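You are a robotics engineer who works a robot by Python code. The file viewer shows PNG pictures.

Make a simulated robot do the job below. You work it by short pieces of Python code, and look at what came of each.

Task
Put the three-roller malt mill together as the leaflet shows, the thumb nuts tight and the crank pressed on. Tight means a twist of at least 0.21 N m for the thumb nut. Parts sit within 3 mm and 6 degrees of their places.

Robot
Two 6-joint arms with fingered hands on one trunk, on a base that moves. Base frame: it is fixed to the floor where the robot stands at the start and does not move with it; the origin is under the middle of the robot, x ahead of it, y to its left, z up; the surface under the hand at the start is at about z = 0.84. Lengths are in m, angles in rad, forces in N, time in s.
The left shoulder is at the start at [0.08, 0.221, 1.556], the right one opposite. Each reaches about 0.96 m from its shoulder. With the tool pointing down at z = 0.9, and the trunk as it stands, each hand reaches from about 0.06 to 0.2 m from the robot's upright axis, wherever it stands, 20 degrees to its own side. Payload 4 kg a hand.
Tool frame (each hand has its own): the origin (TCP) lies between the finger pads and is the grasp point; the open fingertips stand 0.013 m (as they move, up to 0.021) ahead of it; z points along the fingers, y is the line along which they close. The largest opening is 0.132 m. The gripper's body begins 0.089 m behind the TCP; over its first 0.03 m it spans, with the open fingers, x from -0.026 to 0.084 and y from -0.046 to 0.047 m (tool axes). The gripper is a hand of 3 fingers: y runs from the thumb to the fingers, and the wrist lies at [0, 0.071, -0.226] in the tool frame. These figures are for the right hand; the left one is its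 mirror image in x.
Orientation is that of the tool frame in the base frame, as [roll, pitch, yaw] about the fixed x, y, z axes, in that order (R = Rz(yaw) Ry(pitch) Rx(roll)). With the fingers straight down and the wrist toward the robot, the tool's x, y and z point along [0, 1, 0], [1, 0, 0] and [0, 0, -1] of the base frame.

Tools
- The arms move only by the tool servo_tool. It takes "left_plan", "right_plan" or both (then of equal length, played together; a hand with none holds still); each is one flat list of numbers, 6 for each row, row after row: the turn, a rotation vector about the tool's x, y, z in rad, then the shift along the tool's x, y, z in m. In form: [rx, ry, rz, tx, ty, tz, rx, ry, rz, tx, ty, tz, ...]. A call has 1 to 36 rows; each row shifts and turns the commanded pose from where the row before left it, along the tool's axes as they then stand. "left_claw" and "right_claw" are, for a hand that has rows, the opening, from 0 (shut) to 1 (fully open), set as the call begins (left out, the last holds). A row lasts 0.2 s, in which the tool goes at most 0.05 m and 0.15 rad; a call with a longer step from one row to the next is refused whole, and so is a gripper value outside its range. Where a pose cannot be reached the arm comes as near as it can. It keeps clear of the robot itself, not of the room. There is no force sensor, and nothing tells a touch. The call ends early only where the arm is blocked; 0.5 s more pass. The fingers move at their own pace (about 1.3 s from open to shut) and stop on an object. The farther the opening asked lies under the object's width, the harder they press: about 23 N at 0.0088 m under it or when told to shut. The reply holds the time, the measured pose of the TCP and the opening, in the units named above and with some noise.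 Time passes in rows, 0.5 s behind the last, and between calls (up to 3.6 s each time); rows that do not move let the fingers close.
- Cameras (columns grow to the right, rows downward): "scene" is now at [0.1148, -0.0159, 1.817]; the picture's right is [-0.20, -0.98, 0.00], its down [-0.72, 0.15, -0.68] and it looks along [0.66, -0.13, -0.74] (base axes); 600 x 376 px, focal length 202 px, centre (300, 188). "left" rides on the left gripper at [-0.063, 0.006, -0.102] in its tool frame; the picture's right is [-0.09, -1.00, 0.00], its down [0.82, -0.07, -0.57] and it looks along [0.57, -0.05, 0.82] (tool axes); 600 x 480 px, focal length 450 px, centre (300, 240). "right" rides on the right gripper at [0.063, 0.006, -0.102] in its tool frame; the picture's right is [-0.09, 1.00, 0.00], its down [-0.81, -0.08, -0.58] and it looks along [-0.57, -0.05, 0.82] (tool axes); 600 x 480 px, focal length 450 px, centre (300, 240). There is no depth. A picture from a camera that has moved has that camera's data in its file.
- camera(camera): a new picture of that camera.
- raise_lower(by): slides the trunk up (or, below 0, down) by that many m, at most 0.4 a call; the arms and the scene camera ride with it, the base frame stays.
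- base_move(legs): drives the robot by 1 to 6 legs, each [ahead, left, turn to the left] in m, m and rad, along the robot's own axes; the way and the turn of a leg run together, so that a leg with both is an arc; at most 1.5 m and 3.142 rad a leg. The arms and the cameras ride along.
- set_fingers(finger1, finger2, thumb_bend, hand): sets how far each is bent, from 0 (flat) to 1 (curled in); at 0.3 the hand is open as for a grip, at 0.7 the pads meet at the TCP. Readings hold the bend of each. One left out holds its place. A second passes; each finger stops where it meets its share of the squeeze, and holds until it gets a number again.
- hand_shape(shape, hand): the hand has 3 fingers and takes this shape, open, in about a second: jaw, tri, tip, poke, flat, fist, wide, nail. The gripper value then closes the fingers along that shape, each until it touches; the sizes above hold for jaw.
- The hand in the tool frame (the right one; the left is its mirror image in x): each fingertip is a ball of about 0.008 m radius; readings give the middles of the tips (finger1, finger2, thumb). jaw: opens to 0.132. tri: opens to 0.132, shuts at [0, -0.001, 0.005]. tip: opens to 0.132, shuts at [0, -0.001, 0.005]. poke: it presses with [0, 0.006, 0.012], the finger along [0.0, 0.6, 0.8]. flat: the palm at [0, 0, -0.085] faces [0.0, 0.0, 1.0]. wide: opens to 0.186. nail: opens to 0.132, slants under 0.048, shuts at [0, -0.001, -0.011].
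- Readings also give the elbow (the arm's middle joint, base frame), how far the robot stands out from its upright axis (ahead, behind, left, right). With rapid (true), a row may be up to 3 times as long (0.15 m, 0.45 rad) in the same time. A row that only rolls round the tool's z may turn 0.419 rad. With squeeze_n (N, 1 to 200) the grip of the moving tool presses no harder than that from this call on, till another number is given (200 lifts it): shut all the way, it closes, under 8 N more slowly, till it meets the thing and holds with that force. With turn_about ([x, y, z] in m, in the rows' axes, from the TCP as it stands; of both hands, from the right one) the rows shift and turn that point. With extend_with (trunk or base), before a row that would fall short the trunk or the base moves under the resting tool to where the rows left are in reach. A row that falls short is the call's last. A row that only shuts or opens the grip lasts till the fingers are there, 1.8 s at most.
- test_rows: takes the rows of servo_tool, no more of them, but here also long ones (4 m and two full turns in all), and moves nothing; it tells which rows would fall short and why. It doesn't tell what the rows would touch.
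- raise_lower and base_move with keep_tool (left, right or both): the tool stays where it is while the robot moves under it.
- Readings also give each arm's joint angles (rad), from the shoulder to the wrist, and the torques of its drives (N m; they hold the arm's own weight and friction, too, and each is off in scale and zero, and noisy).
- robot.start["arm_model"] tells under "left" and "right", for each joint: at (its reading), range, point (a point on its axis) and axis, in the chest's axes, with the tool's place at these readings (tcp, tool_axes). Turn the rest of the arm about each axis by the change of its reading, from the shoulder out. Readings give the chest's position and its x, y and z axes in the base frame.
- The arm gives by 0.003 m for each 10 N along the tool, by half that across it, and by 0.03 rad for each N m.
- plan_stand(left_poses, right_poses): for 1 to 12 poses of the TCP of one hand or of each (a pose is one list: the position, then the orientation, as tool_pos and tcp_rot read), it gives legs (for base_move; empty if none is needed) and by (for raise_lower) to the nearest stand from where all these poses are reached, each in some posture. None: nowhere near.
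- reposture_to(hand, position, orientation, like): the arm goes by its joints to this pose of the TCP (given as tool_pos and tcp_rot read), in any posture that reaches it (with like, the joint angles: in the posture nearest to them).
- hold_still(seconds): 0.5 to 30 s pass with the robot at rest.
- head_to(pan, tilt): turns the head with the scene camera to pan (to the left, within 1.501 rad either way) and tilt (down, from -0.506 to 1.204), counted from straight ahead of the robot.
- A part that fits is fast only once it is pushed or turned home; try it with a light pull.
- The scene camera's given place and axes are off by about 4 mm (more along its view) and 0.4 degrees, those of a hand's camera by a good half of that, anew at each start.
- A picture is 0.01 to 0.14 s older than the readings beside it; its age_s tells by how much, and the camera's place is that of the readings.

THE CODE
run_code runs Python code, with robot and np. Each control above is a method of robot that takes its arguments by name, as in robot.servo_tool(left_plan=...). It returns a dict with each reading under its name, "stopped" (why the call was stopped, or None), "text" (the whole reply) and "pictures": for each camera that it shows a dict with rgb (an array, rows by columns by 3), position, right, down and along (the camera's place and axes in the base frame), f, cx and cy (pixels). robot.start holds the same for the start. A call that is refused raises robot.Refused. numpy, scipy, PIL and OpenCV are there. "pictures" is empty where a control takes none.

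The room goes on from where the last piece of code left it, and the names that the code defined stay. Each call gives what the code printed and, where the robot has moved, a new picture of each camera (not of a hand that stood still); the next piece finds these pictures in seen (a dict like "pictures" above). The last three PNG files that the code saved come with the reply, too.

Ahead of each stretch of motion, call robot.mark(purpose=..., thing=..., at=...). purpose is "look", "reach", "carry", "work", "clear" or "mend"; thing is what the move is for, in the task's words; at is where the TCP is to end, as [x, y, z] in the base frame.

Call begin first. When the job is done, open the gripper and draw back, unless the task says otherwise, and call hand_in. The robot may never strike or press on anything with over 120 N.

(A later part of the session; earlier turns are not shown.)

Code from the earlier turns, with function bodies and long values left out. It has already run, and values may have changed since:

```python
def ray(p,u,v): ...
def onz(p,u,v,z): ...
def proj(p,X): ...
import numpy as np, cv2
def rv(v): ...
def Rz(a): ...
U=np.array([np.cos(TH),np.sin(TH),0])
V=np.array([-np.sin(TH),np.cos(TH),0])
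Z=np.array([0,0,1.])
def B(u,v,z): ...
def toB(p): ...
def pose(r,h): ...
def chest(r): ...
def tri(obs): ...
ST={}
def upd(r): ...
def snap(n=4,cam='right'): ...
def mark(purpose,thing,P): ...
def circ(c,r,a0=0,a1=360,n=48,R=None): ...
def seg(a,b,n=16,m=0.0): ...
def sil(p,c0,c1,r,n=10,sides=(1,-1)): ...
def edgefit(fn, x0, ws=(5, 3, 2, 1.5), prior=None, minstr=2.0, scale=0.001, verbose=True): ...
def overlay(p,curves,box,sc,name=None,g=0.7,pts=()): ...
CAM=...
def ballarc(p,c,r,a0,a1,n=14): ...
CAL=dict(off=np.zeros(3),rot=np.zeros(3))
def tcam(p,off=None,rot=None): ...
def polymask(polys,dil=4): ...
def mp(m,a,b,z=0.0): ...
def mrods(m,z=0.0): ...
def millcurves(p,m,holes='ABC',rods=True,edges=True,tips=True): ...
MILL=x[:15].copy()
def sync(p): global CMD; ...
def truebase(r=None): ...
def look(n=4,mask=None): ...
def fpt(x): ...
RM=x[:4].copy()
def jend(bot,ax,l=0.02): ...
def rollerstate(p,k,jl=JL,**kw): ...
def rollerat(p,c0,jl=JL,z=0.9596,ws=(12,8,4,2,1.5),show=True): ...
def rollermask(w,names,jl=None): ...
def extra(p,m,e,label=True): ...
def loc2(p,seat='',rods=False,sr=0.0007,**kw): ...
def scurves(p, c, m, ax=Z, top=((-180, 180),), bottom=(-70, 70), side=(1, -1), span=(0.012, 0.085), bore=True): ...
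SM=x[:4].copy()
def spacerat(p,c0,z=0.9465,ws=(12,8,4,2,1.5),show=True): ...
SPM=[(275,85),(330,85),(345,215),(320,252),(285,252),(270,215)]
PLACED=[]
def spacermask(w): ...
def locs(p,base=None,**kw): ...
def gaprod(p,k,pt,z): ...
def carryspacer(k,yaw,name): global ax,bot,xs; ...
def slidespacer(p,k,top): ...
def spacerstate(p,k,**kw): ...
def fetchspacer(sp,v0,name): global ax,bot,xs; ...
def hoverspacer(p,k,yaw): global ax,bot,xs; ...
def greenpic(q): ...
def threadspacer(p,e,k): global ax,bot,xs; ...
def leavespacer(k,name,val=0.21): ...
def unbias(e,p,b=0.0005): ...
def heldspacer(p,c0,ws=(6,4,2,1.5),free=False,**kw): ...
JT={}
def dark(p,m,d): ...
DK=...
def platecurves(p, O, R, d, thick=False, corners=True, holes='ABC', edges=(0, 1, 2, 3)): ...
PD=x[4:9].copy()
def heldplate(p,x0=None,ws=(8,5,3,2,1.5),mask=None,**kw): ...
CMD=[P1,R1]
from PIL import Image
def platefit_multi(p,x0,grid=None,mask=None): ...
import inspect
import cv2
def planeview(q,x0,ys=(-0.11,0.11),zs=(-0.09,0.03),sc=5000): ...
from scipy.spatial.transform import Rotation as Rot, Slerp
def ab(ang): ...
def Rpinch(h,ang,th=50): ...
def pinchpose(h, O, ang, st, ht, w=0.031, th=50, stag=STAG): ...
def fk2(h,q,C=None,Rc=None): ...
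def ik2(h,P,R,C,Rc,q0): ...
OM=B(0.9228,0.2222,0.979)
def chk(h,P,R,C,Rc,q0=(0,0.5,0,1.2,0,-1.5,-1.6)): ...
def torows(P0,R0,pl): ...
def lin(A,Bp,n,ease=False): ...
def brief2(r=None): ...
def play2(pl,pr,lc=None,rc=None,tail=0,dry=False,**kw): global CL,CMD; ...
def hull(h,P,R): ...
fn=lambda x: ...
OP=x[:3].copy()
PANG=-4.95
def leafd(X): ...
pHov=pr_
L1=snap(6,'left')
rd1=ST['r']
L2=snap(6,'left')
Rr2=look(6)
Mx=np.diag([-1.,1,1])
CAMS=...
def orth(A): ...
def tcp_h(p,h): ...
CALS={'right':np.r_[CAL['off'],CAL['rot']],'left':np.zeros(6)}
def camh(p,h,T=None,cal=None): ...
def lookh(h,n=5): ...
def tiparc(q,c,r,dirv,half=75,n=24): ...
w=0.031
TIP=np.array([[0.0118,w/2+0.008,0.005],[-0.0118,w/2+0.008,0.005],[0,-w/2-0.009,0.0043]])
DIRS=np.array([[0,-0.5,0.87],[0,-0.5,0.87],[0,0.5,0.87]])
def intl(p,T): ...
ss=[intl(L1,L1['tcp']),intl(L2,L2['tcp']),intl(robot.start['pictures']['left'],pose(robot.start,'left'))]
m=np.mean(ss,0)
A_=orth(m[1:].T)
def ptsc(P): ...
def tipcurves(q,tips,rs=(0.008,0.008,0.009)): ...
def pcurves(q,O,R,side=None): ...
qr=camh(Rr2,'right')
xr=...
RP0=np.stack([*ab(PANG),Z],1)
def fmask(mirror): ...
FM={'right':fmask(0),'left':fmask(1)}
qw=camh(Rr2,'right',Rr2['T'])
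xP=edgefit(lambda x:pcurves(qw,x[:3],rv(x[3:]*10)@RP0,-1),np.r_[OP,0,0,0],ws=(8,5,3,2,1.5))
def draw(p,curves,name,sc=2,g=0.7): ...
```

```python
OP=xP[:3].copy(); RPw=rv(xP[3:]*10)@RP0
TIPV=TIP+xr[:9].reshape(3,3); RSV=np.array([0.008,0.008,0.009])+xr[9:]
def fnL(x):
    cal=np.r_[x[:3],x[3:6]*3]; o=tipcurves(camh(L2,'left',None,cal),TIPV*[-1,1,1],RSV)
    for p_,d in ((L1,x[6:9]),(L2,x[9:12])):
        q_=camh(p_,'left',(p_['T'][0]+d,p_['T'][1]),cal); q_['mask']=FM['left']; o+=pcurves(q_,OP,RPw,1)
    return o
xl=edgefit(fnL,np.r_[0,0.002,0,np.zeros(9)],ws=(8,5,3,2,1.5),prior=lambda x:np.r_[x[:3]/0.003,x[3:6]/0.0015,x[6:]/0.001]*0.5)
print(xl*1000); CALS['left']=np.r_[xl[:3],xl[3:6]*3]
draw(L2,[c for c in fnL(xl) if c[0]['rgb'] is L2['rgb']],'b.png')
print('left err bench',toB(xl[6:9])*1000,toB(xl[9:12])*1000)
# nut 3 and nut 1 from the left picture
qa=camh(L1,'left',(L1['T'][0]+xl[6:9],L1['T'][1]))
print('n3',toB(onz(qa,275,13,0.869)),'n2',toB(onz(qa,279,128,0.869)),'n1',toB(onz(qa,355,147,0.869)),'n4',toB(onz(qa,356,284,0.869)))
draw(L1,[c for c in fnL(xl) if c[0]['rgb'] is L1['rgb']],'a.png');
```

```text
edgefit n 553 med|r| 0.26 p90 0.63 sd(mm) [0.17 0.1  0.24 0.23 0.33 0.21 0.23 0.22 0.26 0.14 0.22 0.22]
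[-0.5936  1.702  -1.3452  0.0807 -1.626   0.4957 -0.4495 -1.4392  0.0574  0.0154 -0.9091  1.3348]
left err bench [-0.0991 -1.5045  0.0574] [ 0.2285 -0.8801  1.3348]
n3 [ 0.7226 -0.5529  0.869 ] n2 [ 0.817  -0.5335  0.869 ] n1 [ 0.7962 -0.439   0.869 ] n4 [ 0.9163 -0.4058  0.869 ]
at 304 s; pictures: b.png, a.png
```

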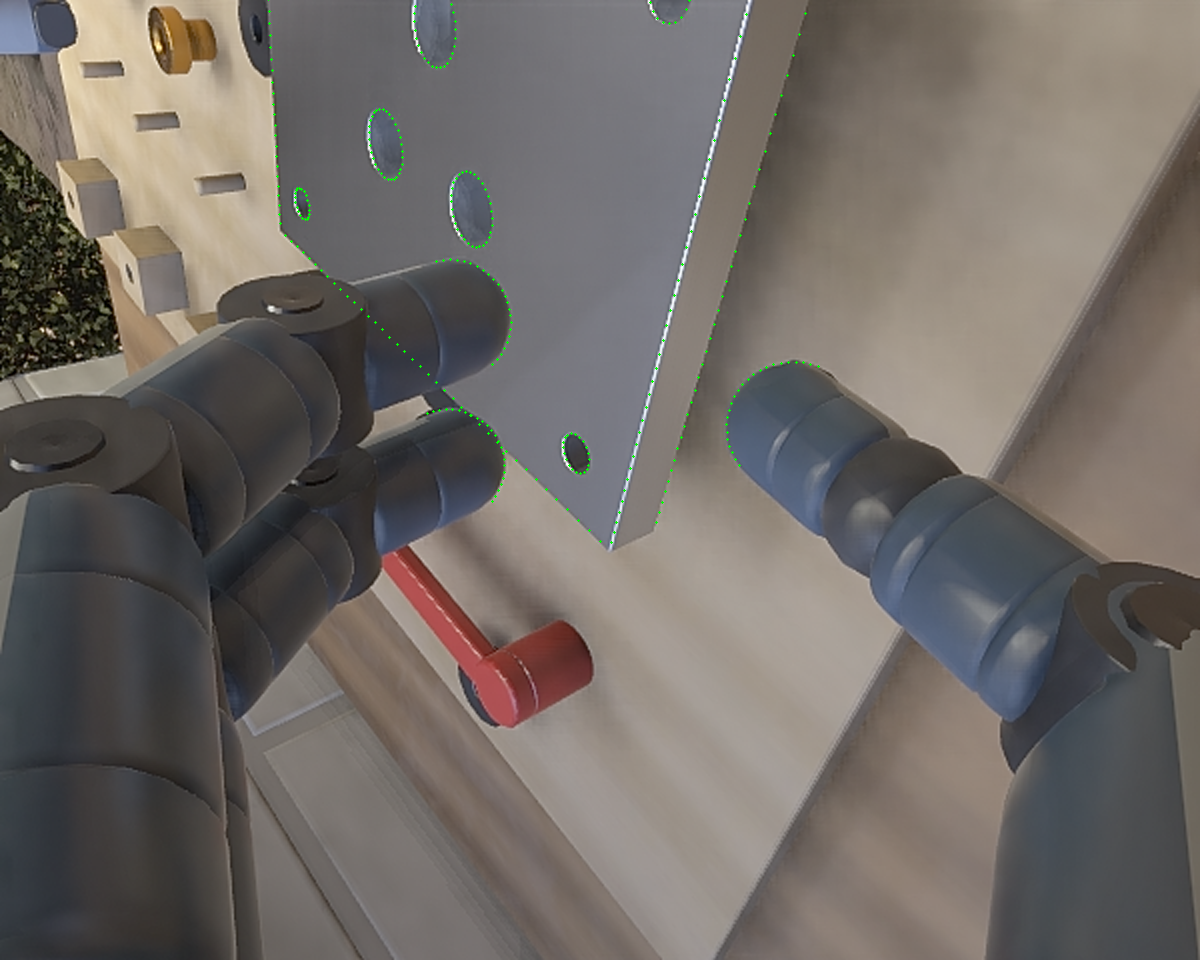

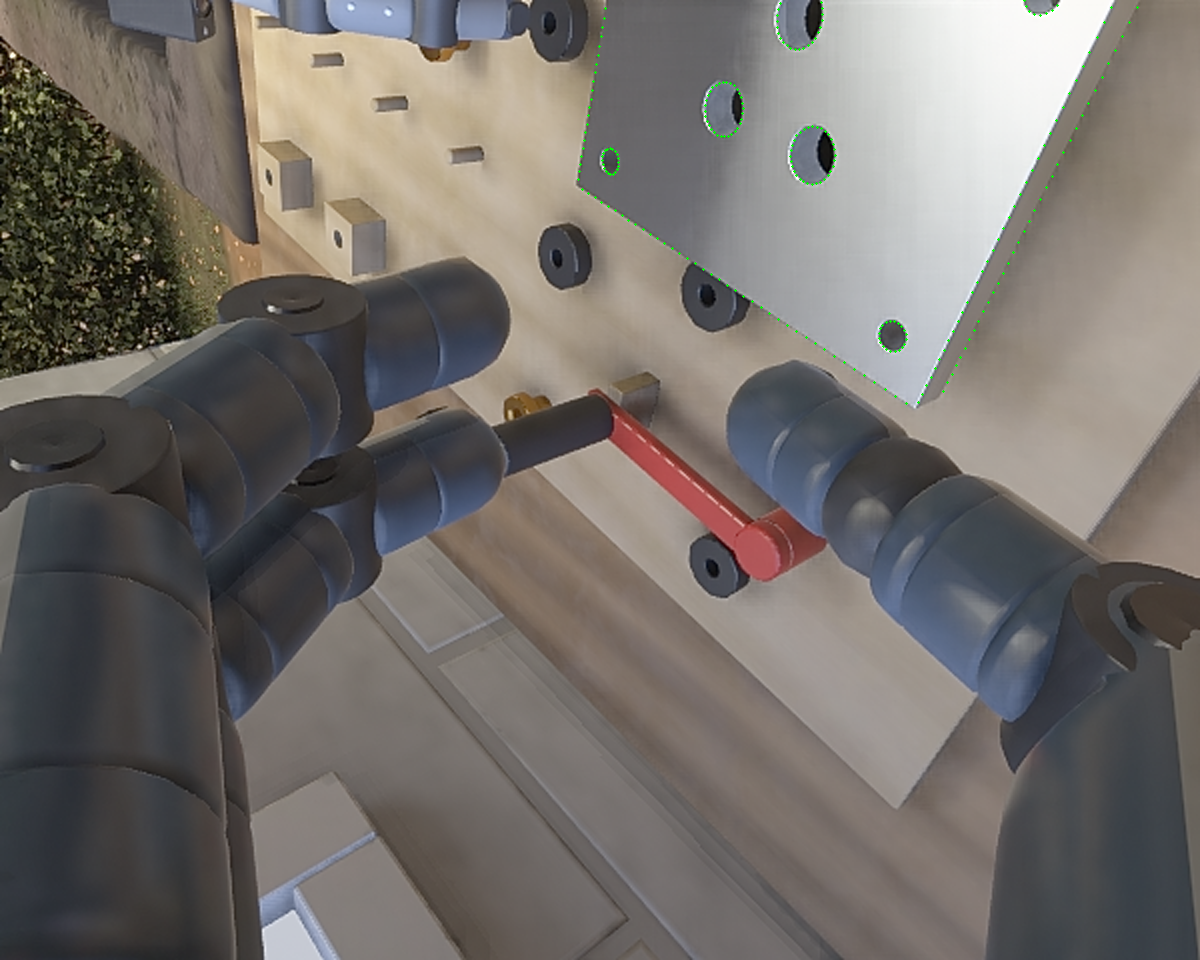

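```python
OP[2]=0.8898; PANG=-4.97
CL=[L2['T'][0]+xl[9:12]*0.5,L2['T'][1]]; sync(Rr2)
tl=pinchpose('left',OP,PANG,-0.014,-0.009); tr=pinchpose('right',OP,PANG,-0.014,-0.009)
vl=pinchpose('left',OP,PANG,-0.020,0.008); vr=pinchpose('right',OP,PANG,-0.015,0.012)
pl=lin(tuple(CL),vl,4)+lin(vl,tl,3); pr=lin(tuple(CMD),vr,4)+lin(vr,tr,3)
mark('reach','top plate',tr[0])
r=play2(pl,pr,tail=2)
def seeplate(h,O,R,side,ws=(6,4,2,1.5),n=5,mask=True):
    p=lookh(h,n); q=camh(p,h,p['T'])
    if mask: q['mask']=FM[h]
    x=edgefit(lambda x:pcurves(q,x[:3],rv(x[3:]*10)@R,side),np.r_[O,0,0,0],ws=ws)
    p['O']=x[:3]; p['R']=rv(x[3:]*10)@R; p['cv']=pcurves(q,p['O'],p['R'],side); p['q']=q
    tp=np.array(ST['r'][h+'_fingertips']); loc=(p['T'][0]+tp@p['T'][1].T-p['O'])@p['R']
    print(h,'plate',toB(p['O']),'ang %.2f'%np.degrees(np.arctan2(p['R'][:,0]@V,p['R'][:,0]@U)),'normal(deg)',np.degrees(toB(p['R'][:,2])[:2]))
    print('   tips in plate mm (a, inside edge, above bottom):',np.round(np.c_[loc[:,0],PD[1]-np.abs(loc[:,1]),loc[:,2]+0.014]*1000,1).tolist()); return p
pl_=seeplate('left',OP,RP0,1); pr_=seeplate('right',OP,RP0,-1)
```

```text
rows 9 max turn 0.030 shift 0.010; rows 9 max turn 0.006 shift 0.008; 
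t 306.2 stopped None base [ 0.1735 -0.451 ] hd 1.3 zc 1.3977 out [0.626, 0.29, 0.295, 0.299]
  left [ 0.74   -0.3283  0.8882] w 0.0312 q [0.033, 0.34, 0.0, 1.435, 0.176, -1.798, -1.677] tau [-0.48, 13.27, -0.83, 7.28, 0.28, 0.06, 0.4]
  right [ 0.6887 -0.4957  0.8868] w 0.031 q [-0.091, 0.122, 0.0, 1.724, 0.176, -1.81, -1.332] tau [-2.05, 8.66, -0.96, 6.96, 0.38, -0.13, 0.24]
edgefit n 179 med|r| 0.20 p90 0.59 sd(mm) [0.05 0.11 0.06 0.07 0.16 0.17]
left plate [ 0.714  -0.4113  0.8884] ang -4.87 normal(deg) [-0.0811 -0.0906]
   tips in plate mm (a, inside edge, above bottom): [[6.8, 17.7, 26.8], [30.4, 18.2, 28.3], [18.7, -13.1, -8.6]]
edgefit n 206 med|r| 0.24 p90 0.68 sd(mm) [0.1  0.07 0.05 0.04 0.08 0.08]
right plate [ 0.7155 -0.4113  0.8897] ang -5.02 normal(deg) [-0.0253 -0.0157]
   tips in plate mm (a, inside edge, above bottom): [[-30.3, 17.6, 26.5], [-6.3, 17.3, 26.1], [-17.1, -14.3, -10.9]]
at 306 s; pictures: scene, right, left
```

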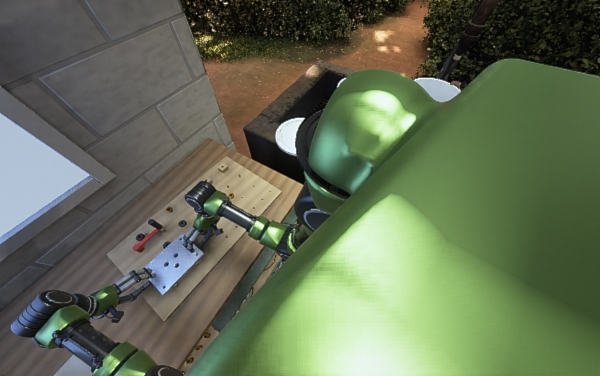

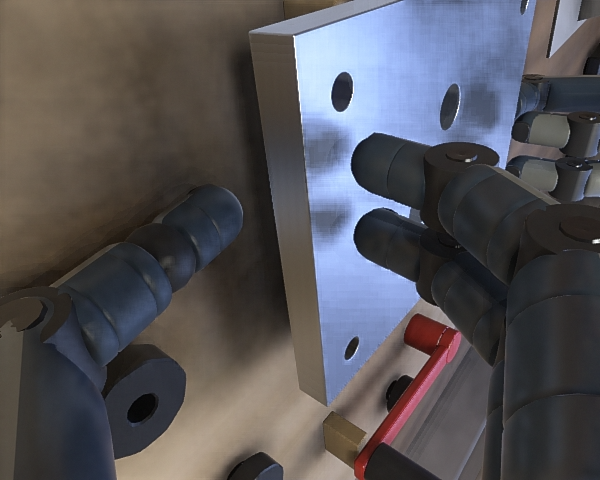

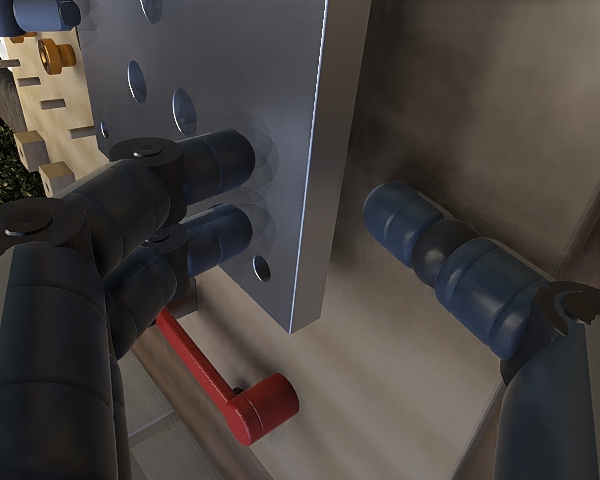

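```python
a_,b_=ab(PANG)
tl=(CL[0]-b_*0.0168+[0,0,-0.0004],CL[1]); tr=(CMD[0]+b_*0.0175+[0,0,0.0008],CMD[1])
mark('reach','top plate',tr[0])
r=play2(lin(tuple(CL),tl,5),lin(tuple(CMD),tr,5))
r=upd(robot.servo_tool(left_plan=[0.0]*6,right_plan=[0.0]*6,left_claw=0.0,right_claw=0.0,squeeze_n=16)); brief2()
pl_=seeplate('left',OP,RP0,1); pr_=seeplate('right',OP,RP0,-1)
```

```text
rows 5 max turn 0.000 shift 0.003; rows 5 max turn 0.000 shift 0.004; 
t 307.7 stopped None base [ 0.1734 -0.451 ] hd 1.3 zc 1.3977 out [0.625, 0.29, 0.293, 0.301]
  left [ 0.7376 -0.3439  0.8877] w 0.0312 q [0.0, 0.333, 0.0, 1.442, 0.176, -1.791, -1.644] tau [-0.25, 14.26, -1.1, 7.1, 0.35, 0.03, 0.39]
  right [ 0.6893 -0.4788  0.8879] w 0.0311 q [-0.131, 0.133, 0.0, 1.714, 0.173, -1.803, -1.292] tau [-2.09, 9.69, -1.24, 6.96, 0.55, 0.01, 0.24]
t 309.0 stopped None base [ 0.1734 -0.4508] hd 1.3 zc 1.3976 out [0.625, 0.29, 0.293, 0.301]
  left [ 0.7376 -0.3442  0.8876] w 0.0221 q [0.003, 0.333, 0.0, 1.438, 0.185, -1.789, -1.646] tau [0.98, 13.99, -0.85, 7.79, -0.25, 0.15, 0.33]
  right [ 0.6896 -0.4783  0.8882] w 0.0234 q [-0.127, 0.133, 0.0, 1.714, 0.182, -1.799, -1.293] tau [-0.94, 8.58, -1.67, 6.25, -0.31, -0.24, 0.19]
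edgefit n 90 med|r| 0.38 p90 1.17 sd(mm) [0.09 0.56 0.26 0.16 0.43 0.45]
left plate [ 0.7142 -0.4123  0.887 ] ang -4.46 normal(deg) [-0.8348 -0.0861]
   tips in plate mm (a, inside edge, above bottom): [[6.2, 28.0, 22.2], [30.6, 28.6, 21.7], [17.3, 3.1, -6.5]]
edgefit n 195 med|r| 0.19 p90 0.57 sd(mm) [0.08 0.05 0.05 0.04 0.08 0.07]
right plate [ 0.7142 -0.4105  0.8886] ang -5.02 normal(deg) [-0.0795 -0.0186]
   tips in plate mm (a, inside edge, above bottom): [[-29.9, 30.9, 20.6], [-5.3, 30.3, 20.7], [-17.7, 5.4, -6.0]]
at 309 s; pictures: scene, right, left
```

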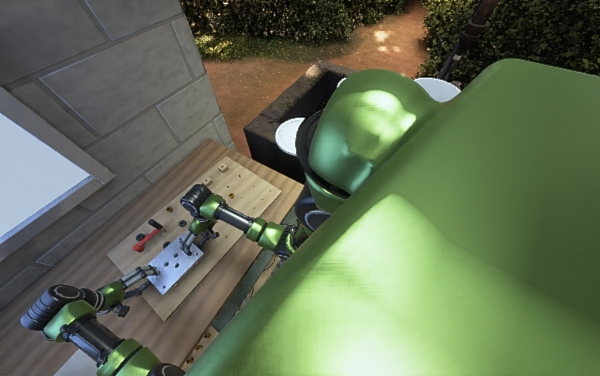

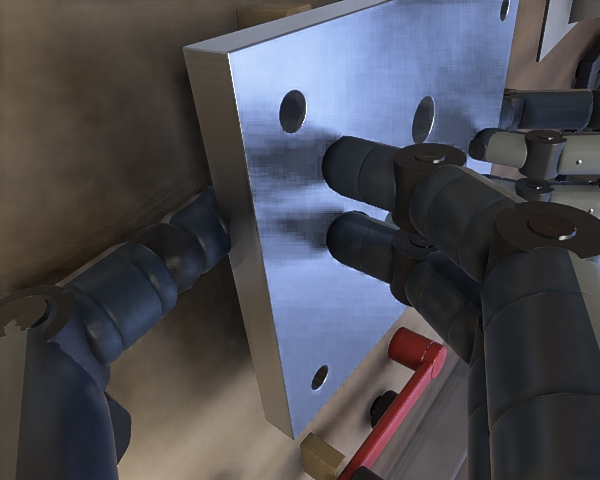

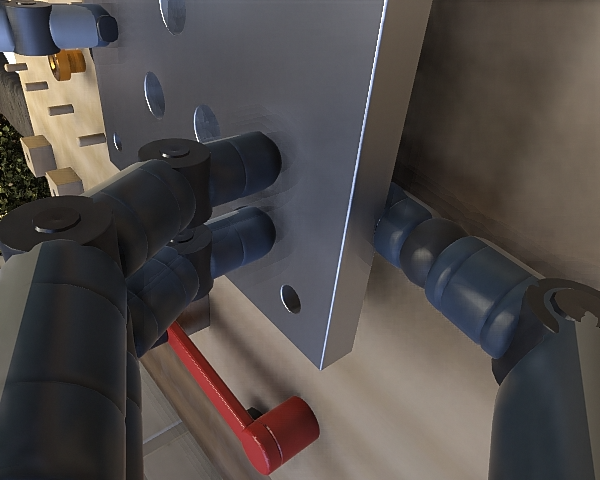

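```python
def both(d,R=np.eye(3),c=None):
    c=np.zeros(3) if c is None else c
    return (c+R@(CL[0]-c)+d,R@CL[1]),(c+R@(CMD[0]-c)+d,R@CMD[1])
zs=np.cumsum([0.002,0.002,0.003,0.004,0.005,0.005,0.004])
mark('carry','top plate',CMD[0]+[0,0,0.025])
ps=[both(np.array([0,0,z_])) for z_ in zs]
r=play2([a for a,b in ps],[b for a,b in ps])
print(r['left_fingertips'],r['right_fingertips'])
pr_=seeplate('right',pr_['O']+[0,0,0.023],RP0,-1,ws=(10,6,4,2,1.5)); pl_=seeplate('left',pr_['O'],pr_['R'],1,ws=(10,6,4,2,1.5))
draw(pl_,pl_['cv'],'b.png');
```

```text
rows 7 max turn 0.000 shift 0.005; rows 7 max turn 0.000 shift 0.005; 
t 311.6 stopped None base [ 0.1739 -0.4504] hd 1.3 zc 1.3981 out [0.624, 0.29, 0.293, 0.301]
  left [ 0.737  -0.344   0.9128] w 0.0219 q [0.002, 0.335, 0.0, 1.511, 0.185, -1.859, -1.632] tau [-0.76, 14.91, -1.07, 8.59, 0.49, -0.45, 0.28]
  right [ 0.6901 -0.4778  0.914 ] w 0.0228 q [-0.129, 0.143, 0.0, 1.777, 0.183, -1.868, -1.276] tau [-1.09, 11.19, -1.12, 8.09, 0.53, 0.2, 0.44]
[[-0.0124, 0.0149, 0.0047], [0.0124, 0.0142, 0.0052], [-0.0007, -0.0225, 0.0032]] [[0.0118, 0.0125, 0.0041], [-0.0124, 0.0147, 0.0034], [0.0005, -0.0234, 0.0041]]
edgefit n 191 med|r| 0.20 p90 0.57 sd(mm) [0.08 0.05 0.05 0.04 0.08 0.07]
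right plate [ 0.7132 -0.4105  0.9137] ang -4.50 normal(deg) [-0.1627 -0.3259]
   tips in plate mm (a, inside edge, above bottom): [[-29.5, 28.1, 20.9], [-5.3, 28.9, 23.0], [-18.4, 5.0, -6.6]]
edgefit n 162 med|r| 0.24 p90 0.69 sd(mm) [0.05 0.09 0.06 0.09 0.16 0.16]
left plate [ 0.7149 -0.4113  0.9117] ang -4.34 normal(deg) [-0.4136 -0.3855]
   tips in plate mm (a, inside edge, above bottom): [[6.0, 29.5, 21.2], [30.8, 29.7, 20.3], [17.8, 4.7, -6.8]]
at 312 s; pictures: scene, right, left, b.png
```

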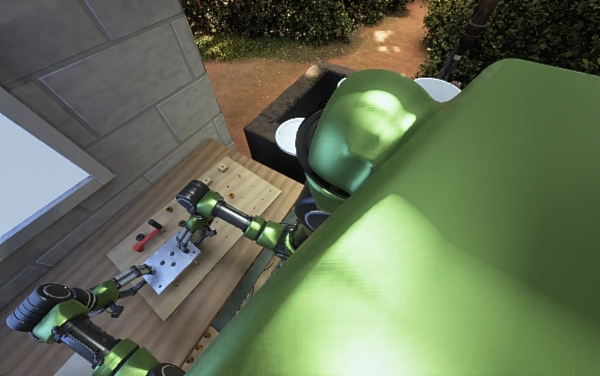

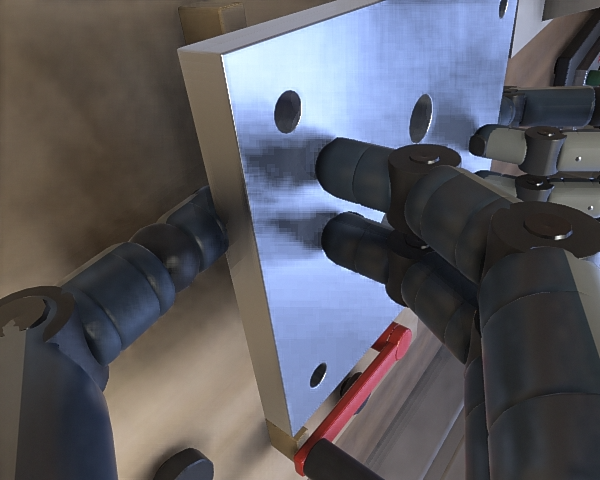

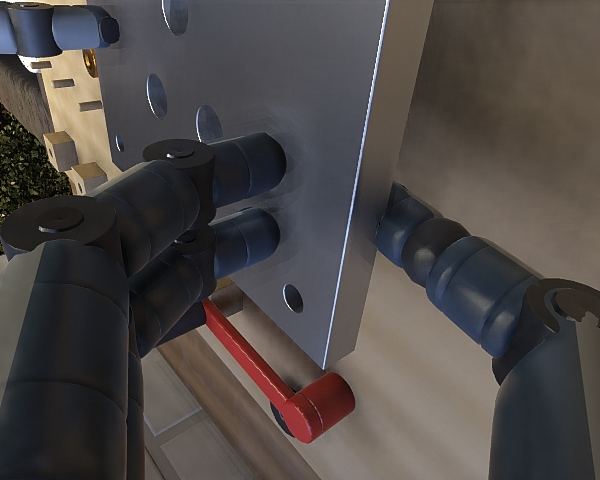

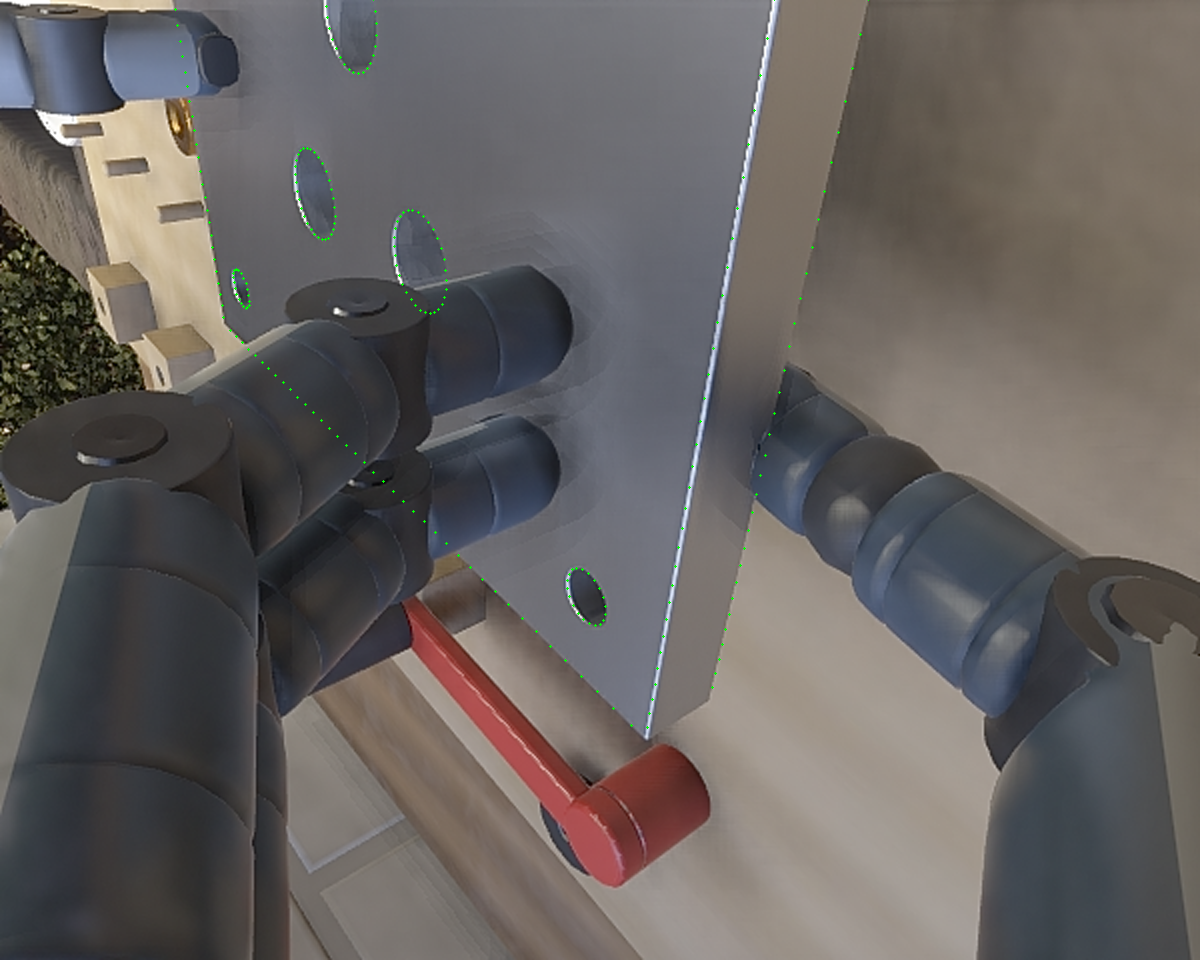

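```python
qq=dict(pHov); qh=camh(pHov,'right',pHov['T'])
# crank handle top from two views
hT=tri([(qh,390,455),(camh(L1,'left',L1['T']),240,226)]) if False else None
o_,d_=ray(qh,390,455); print('handle top if over (0.87,-0.48):',[toB(o_+d_*s) for s in (0.2,0.22,0.24,0.26)])
O0_=0.5*(pr_['O']+pl_['O']); ang0=-4.45
def platepose(O,ang):
    R=Rz(np.radians(ang-ang0)); return (O+R@(CL[0]-O0_),R@CL[1]),(O+R@(CMD[0]-O0_),R@CMD[1])
from scipy.interpolate import CubicSpline
via=np.array([toB(O0_),[0.727,-0.411,0.950],[0.765,-0.411,0.995],[0.83,-0.411,1.04],[0.9228,-0.411,1.075]])
s=np.r_[0,np.cumsum(np.linalg.norm(np.diff(via,axis=0),axis=1))]; cs=CubicSpline(s/s[-1],via)
n=20; t=np.arange(1,n+1)/n; t=0.4*t+0.6*(0.5-0.5*np.cos(np.pi*t))
ps=[platepose(B(*cs(k)),ang0+(4.9-ang0)*k) for k in t]
C,Rc=chest(ST['r'])
for (a,b),k in list(zip(ps,t))[1::2]:
    print(cs(k),[np.round(ik2(h,*x,C,Rc,ST['r'][h+'_joint angles'])[0][[3,5]],2).tolist() for h,x in (('left',a),('right',b))])
play2([a for a,b in ps],[b for a,b in ps],dry=True)
```

```text
handle top if over (0.87,-0.48): [array([ 0.7979, -0.5009,  0.9625]), array([ 0.816 , -0.4937,  0.9577]), array([ 0.834 , -0.4865,  0.953 ]), array([ 0.8521, -0.4792,  0.9483])]
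[ 0.7174 -0.411   0.9277] [[1.52, -1.89], [1.78, -1.91]]
[ 0.7263 -0.411   0.9487] [[1.54, -1.93], [1.79, -1.96]]
[ 0.743  -0.411   0.9727] [[1.53, -1.97], [1.76, -2.01]]
[ 0.7674 -0.411   0.9971] [[1.48, -2.0], [1.69, -2.01]]
[ 0.7965 -0.411   1.0197] [[1.4, -2.0], [1.58, -2.01]]
[ 0.8279 -0.411   1.0389] [[1.29, -1.98], [1.45, -2.01]]
[ 0.8587 -0.411   1.0537] [[1.17, -1.94], [1.32, -2.01]]
[ 0.8862 -0.411   1.0642] [[1.03, -1.89], [1.17, -1.96]]
[ 0.9081 -0.411   1.0711] [[0.89, -1.84], [1.02, -1.9]]
[ 0.9228 -0.411   1.075 ] [[0.79, -1.79], [0.9, -1.85]]
rows 20 max turn 0.011 shift 0.018; rows 20 max turn 0.011 shift 0.019; 
right hand would fall short: row 7, 8, 10 (row 7: joint 5 at its end (1 is at the shoulder); short by 0.008 m and 0.0 rad; another posture of the arm reaches the last pose; with extend_with the robot looks for a place from which the rows are in reach)
left fingertips at the last pose, as now bent (base frame): [[0.814, -0.563, 1.084], [0.838, -0.567, 1.084], [0.83, -0.541, 1.057]]
right fingertips at the last pose, as now bent (base frame): [[0.762, -0.669, 1.084], [0.785, -0.672, 1.084], [0.77, -0.694, 1.056]]
at 312 s; pictures: scene
```

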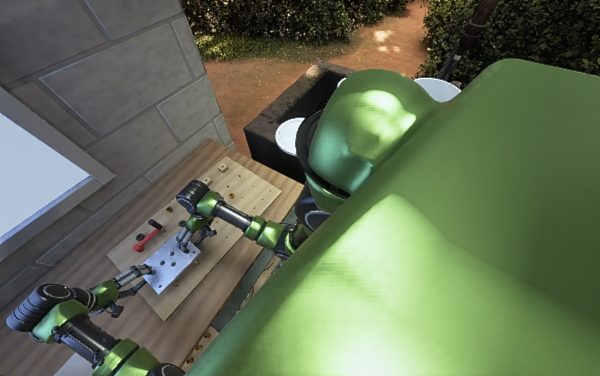

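```python
def platepose(O,ang,pitch=0):
    R=Rot.from_rotvec(-V*np.radians(pitch)).as_matrix()@Rz(np.radians(ang-ang0)); return (O+R@(CL[0]-O0_),R@CL[1]),(O+R@(CMD[0]-O0_),R@CMD[1])
ps=[platepose(B(*cs(k)),ang0+(4.9-ang0)*k,8*np.sin(np.pi*k**0.85)) for k in t]
J=np.array([[ik2(h,*x,C,Rc,ST['r'][h+'_joint angles'])[0][5] for h,x in (('left',a),('right',b))] for a,b in ps]); print(J.min(0))
assert J.min()>-1.97
mark('carry','top plate',ps[-1][1][0])
r=play2([a for a,b in ps],[b for a,b in ps])
R49=np.stack([*ab(4.9),Z],1)
pr_=seeplate('right',B(0.9228,-0.411,1.075),R49,-1,ws=(10,6,4,2,1.5)); pl_=seeplate('left',pr_['O'],pr_['R'],1,ws=(10,6,4,2,1.5))
```

```text
[-1.9188 -1.9642]
rows 20 max turn 0.021 shift 0.018; rows 20 max turn 0.021 shift 0.019; 
t 317.0 stopped None base [ 0.1764 -0.4517] hd 1.3 zc 1.3978 out [0.8, 0.29, 0.293, 0.297]
  left [ 0.9334 -0.3421  1.0751] w 0.0224 q [-0.002, 0.977, 0.0, 0.874, 0.182, -1.827, -1.464] tau [-0.29, 25.85, -0.89, 9.06, 0.48, -0.15, 0.3]
  right [ 0.9113 -0.4819  1.0754] w 0.0228 q [-0.07, 0.934, 0.0, 0.962, 0.183, -1.878, -1.499] tau [-1.69, 20.59, -1.29, 8.12, 0.2, -0.11, 0.38]
edgefit n 182 med|r| 0.19 p90 0.57 sd(mm) [0.08 0.07 0.05 0.05 0.08 0.07]
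right plate [ 0.9219 -0.4112  1.0765] ang 4.92 normal(deg) [-0.238  -0.5188]
   tips in plate mm (a, inside edge, above bottom): [[-29.4, 28.3, 20.8], [-5.4, 28.4, 21.2], [-17.7, 4.4, -6.6]]
edgefit n 161 med|r| 0.30 p90 1.28 sd(mm) [0.06 0.1  0.07 0.07 0.17 0.18]
left plate [ 0.923  -0.4124  1.0754] ang 4.98 normal(deg) [-0.2673 -0.622 ]
   tips in plate mm (a, inside edge, above bottom): [[6.3, 28.9, 20.9], [29.8, 28.3, 20.8], [17.7, 5.5, -6.6]]
at 317 s; pictures: scene, right, left
```

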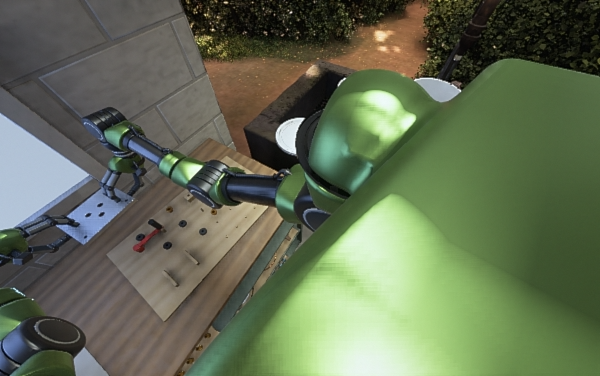

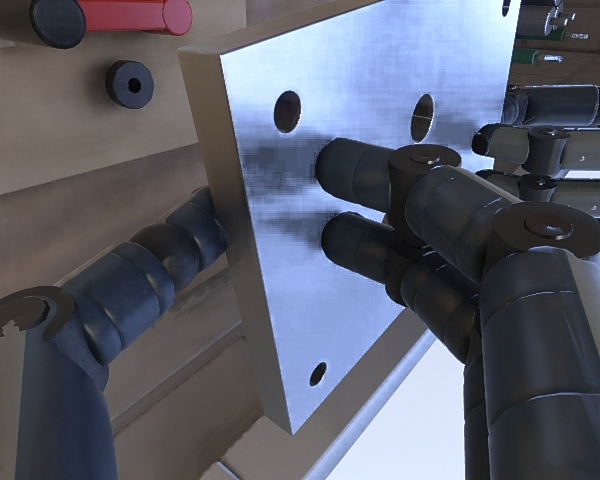

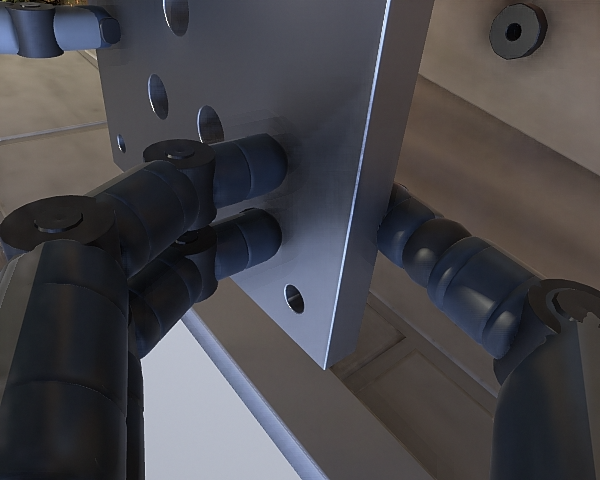

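```python
Oc=0.5*(pr_['O']+pl_['O']); x_,y_,h_=truebase(); d=Rz(-h_)@(OM-Oc); print(d)
rb=ST['r']; Cb,Rcb=chest(rb)
mark('carry','top plate',CMD[0]+(OM-Oc)*[1,1,0])
r=upd(robot.base_move(legs=[[float(d[0]),float(d[1]),0.0]])); brief2()
Ca,Rca=chest(r); O_=Ca+Rca@Rcb.T@(Oc-Cb); R_=Rca@Rcb.T@pr_['R']
pr_=seeplate('right',O_,R_,-1,ws=(10,6,4,2,1.5)); pl_=seeplate('left',pr_['O'],pr_['R'],1,ws=(10,6,4,2,1.5))
CL=list(pl_['T']); CMD=list(pr_['T'])
```

```text
[ 0.0146  0.6338 -0.0969]
t 321.1 stopped None base [0.1766 0.1818] hd 1.3 zc 1.3983 out [0.8, 0.29, 0.294, 0.296]
  left [0.9355 0.2909 1.0759] w 0.0226 q [-0.002, 0.979, 0.0, 0.874, 0.182, -1.827, -1.466] tau [-0.85, 26.86, -1.04, 8.56, 0.72, -0.04, 0.22]
  right [0.9127 0.1503 1.0749] w 0.0226 q [-0.07, 0.934, 0.0, 0.958, 0.185, -1.876, -1.499] tau [-1.95, 21.16, -1.07, 7.79, 0.35, 0.15, 0.43]
edgefit n 188 med|r| 0.31 p90 0.62 sd(mm) [0.08 0.07 0.05 0.05 0.09 0.08]
right plate [0.9224 0.2205 1.0764] ang 4.82 normal(deg) [-0.2459 -0.6671]
   tips in plate mm (a, inside edge, above bottom): [[-29.9, 29.0, 21.8], [-5.5, 28.7, 22.4], [-18.3, 4.4, -6.1]]
edgefit n 164 med|r| 0.27 p90 0.98 sd(mm) [0.06 0.1  0.07 0.08 0.16 0.17]
left plate [0.9236 0.221  1.0746] ang 4.81 normal(deg) [-0.4419 -0.6865]
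   tips in plate mm (a, inside edge, above bottom): [[6.0, 28.3, 21.2], [29.3, 29.3, 21.7], [17.3, 4.9, -6.4]]
at 321 s; pictures: scene, right, left
```

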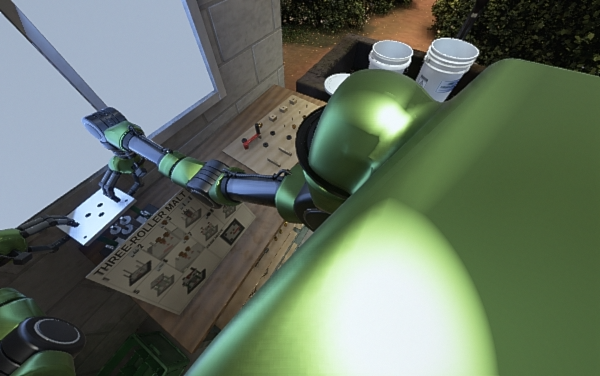

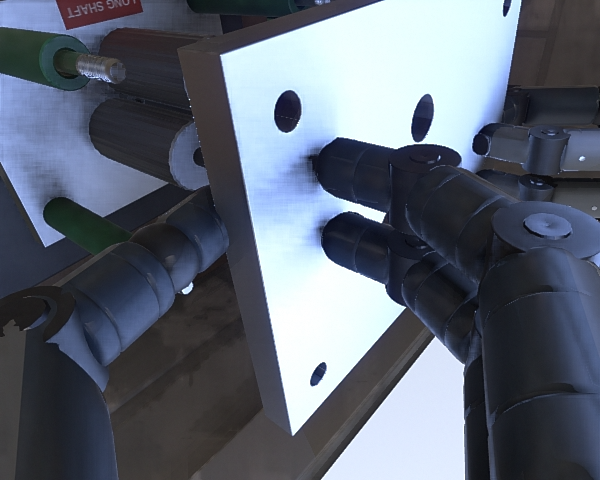

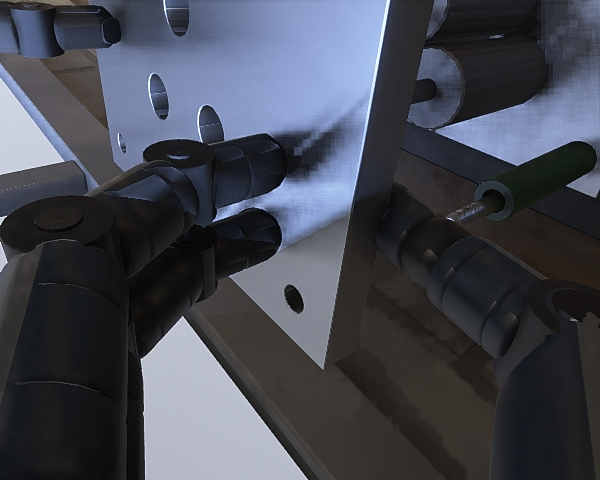

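```python
print(SM,SPM,RM,DK,JT,PLACED); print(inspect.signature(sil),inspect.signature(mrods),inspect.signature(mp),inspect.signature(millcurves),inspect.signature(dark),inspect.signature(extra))
print(mrods(MILL,0.999))
def cyl(q,c0,c1,r,n=12):
    ax=c1-c0; ax=ax/np.linalg.norm(ax); e=c0-q['position']; e=e-ax*(e@ax); d=np.linalg.norm(e); e/=d; s=np.cross(ax,e); o=[]
    for sg in (1,-1):
        of=sg*s*r*np.sqrt(1-(r/d)**2)-e*r*r/d; o.append((q,seg(c0+of,c1+of,n,0.02)))
    return o
Rm=np.stack([*ab(np.degrees(MILL[2]*10)),Z],1); Om=B(MILL[0],MILL[1],0)
ML=lambda a,b,z:Om+Rm@np.array([a,b,z])
def mcur(q,rods=((1,1),(1,-1),(-1,1),(-1,-1))):
    o=[]; c=[ML(a*MILL[4],b*MILL[5],MILL[3]) for a,b in((1,1),(1,-1),(-1,-1),(-1,1))]
    for i in range(4): o.append((q,seg(c[i],c[(i+1)%4],40,0.02)))
    for a,b in rods:
        f=lambda z:ML(a*0.048,b*0.068,z)
        o+=cyl(q,f(0.88),f(0.962),0.008,16)+cyl(q,f(0.968),f(0.996),0.004,10)+[(q,circ(f(0.965),0.008,n=20))]
    return o
draw(pr_,mcur(pr_['q'])+pr_['cv'],'a.png',g=0.55); draw(pl_,mcur(pl_['q'])+pl_['cv'],'b.png',g=0.55);
```

```text
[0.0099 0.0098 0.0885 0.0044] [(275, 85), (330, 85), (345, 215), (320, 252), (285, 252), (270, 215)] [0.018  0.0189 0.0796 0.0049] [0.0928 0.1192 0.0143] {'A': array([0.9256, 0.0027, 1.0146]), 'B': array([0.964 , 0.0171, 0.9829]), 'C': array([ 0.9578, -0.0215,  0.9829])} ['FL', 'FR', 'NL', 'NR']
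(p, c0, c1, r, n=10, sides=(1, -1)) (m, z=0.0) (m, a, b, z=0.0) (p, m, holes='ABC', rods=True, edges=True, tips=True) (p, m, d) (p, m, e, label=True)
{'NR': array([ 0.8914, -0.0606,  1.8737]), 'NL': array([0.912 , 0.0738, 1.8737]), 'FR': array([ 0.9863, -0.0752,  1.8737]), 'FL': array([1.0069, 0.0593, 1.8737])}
at 321 s; pictures: a.png, b.png
```

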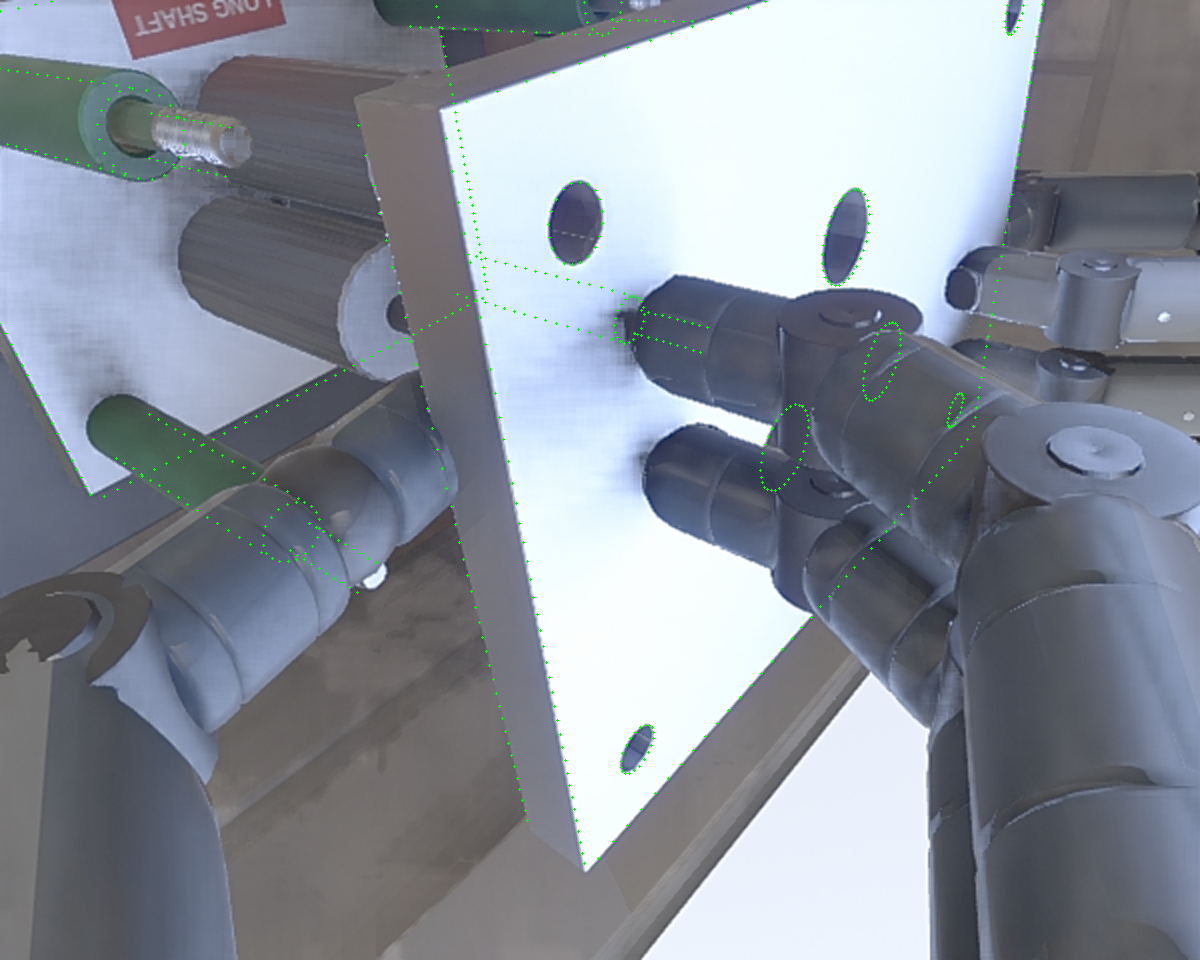

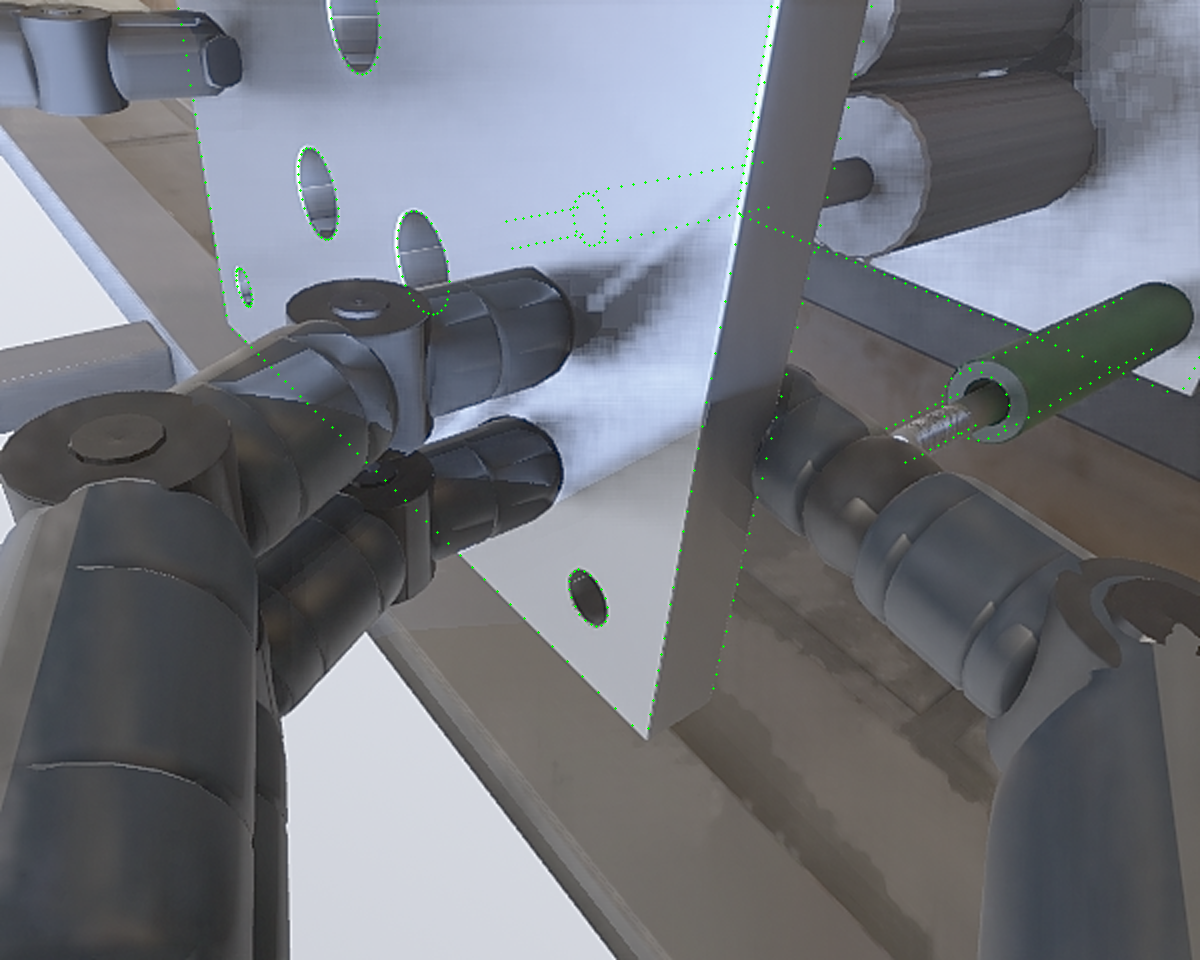

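```python
def hullmask(q,O,R,dil=5):
    c=np.array([O+R@np.array([a*PD[0],b*PD[1],z]) for a in(1,-1) for b in(1,-1) for z in(0,-PD[4])])
    m=np.zeros((480,600),np.uint8); cv2.fillConvexPoly(m,cv2.convexHull(np.round(proj(q,c)).astype(np.int32)),1)
    return cv2.dilate(m,np.ones((2*dil+1,2*dil+1),np.uint8))>0
def fmask2(mirror):
    polys=[[(232,210),(208,184),(130,235),(60,285),(0,290),(0,480),(120,480),(110,365),(200,285),(232,245)],[(313,165),(335,134),(460,140),(600,195),(600,480),(460,480),(465,360),(385,290),(318,250)],[(470,125),(505,83),(600,83),(600,200),(470,200)]]
    if mirror: polys=[[(606-x,y-3) for x,y in P_] for P_ in polys[:2]]+[[(0,0),(122,0),(122,58),(0,58)]]
    return polymask(polys,4)
FM={'right':fmask2(0),'left':fmask2(1)}
print(FM['right'].dtype,FM['right'][400,550],FM['right'][10,10])
def comb(h,extra_):
    m=FM[h]; return (m|extra_) if m[400,550 if h=='right' else 50] else (m&~extra_)
HA=dict(A=(MILL[6],0),B=(MILL[7],MILL[8]),C=(MILL[7],-MILL[8]))
def mcur(q,h,so,rodz=0.996):
    o=[]; c=[ML(a*MILL[4],b*MILL[5],MILL[3]) for a,b in((1,1),(1,-1),(-1,-1),(-1,1))]
    for i in ((0,1) if h=='right' else (0,3)): o.append((q,seg(c[i],c[(i+1)%4],40,0.02)))
    sg=-1 if h=='right' else 1
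    for j,a in enumerate((-1,1)):
        f=lambda z,d=(0,0):ML(a*0.048+d[0],sg*0.068+d[1],z)
        o+=cyl(q,f(0.88,so[j]),f(0.962,so[j]),0.0099,12)+cyl(q,f(0.972),f(rodz),0.0039,16)+[(q,circ(f(0.9635,so[j]),0.0099,n=20))]
    for k in ('AC' if h=='right' else 'AB'):
        f=lambda z:ML(*HA[k],z); o+=[(q,circ(f(0.9625),0.0185,n=24))]
    return o
def joint(pl_,pr_,ws=(6,4,2.5,1.5),show=True):
    O0,R0=pr_['O'],pr_['R']; mm={p['h']:comb(p['h'],hullmask(p['q'],p['O'],p['R'])) for p in (pl_,pr_)}
    def fn(x,sep=False):
        O=O0+x[:3]; R=rv(x[3:6]*10)@R0; o={}
        for i,(p,sd) in enumerate(((pl_,1),(pr_,-1))):
            d=x[6+6*i:12+6*i]; h=p['h']; q=camh(p,h,(p['T'][0]+d[:3],rv(d[3:]*3)@p['T'][1])); q2=dict(q); q['mask']=FM[h]; q2['mask']=mm[h]
            o[h]=pcurves(q,O,R,sd)+mcur(q2,h,x[18+4*i:22+4*i].reshape(2,2))
        return o if sep else o['left']+o['right']
    pri=lambda x:np.r_[x[6:9]/0.002,x[9:12]/0.001,x[12:15]/0.002,x[15:18]/0.001,x[18:]/0.001]*0.7
    x=edgefit(fn,np.zeros(26),ws=ws,prior=pri); O=O0+x[:3]; R=rv(x[3:6]*10)@R0
    print('cam shifts mm',toB(x[6:9])*1000,toB(x[12:15])*1000,'rot',toB(x[9:12]*3),toB(x[15:18]*3),'spacers',x[18:]*1000)
    e=Rm.T@(O-Om); w=Rot.from_matrix(Rm.T@R).as_rotvec(); print('plate vs mill: a,b mm',e[:2]*1000,'top z %.4f'%e[2],'rot a,b,z deg',np.degrees(w))
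    if show: o=fn(x,True); draw(pr_,o['right'],'a.png',g=0.55); draw(pl_,o['left'],'b.png',g=0.55)
    return O,R
Oj,Rj=joint(pl_,pr_)
```

```text
bool False True
edgefit n 591 med|r| 0.26 p90 0.85 sd(mm) [0.13 0.15 0.19 0.11 0.11 0.1  0.18 0.16 0.24 0.41 0.27 0.44 0.11 0.15 0.23 0.31 0.28 0.4  0.71 0.71 0.15 0.15 0.07 0.13 0.65 0.4 ]
cam shifts mm [-0.22   -1.1387  2.554 ] [ 1.1918 -0.5265  0.6385] rot [-0.0003 -0.0015  0.001 ] [ 0.0017 -0.0035  0.0023] spacers [-0.      0.      0.3265 -0.6153  0.3416 -0.5786  0.3145 -0.3245]
plate vs mill: a,b mm [ 0.4858 -2.3205] top z 1.0772 rot a,b,z deg [ 0.7113 -0.5193  0.0716]
at 321 s; pictures: a.png, b.png
```

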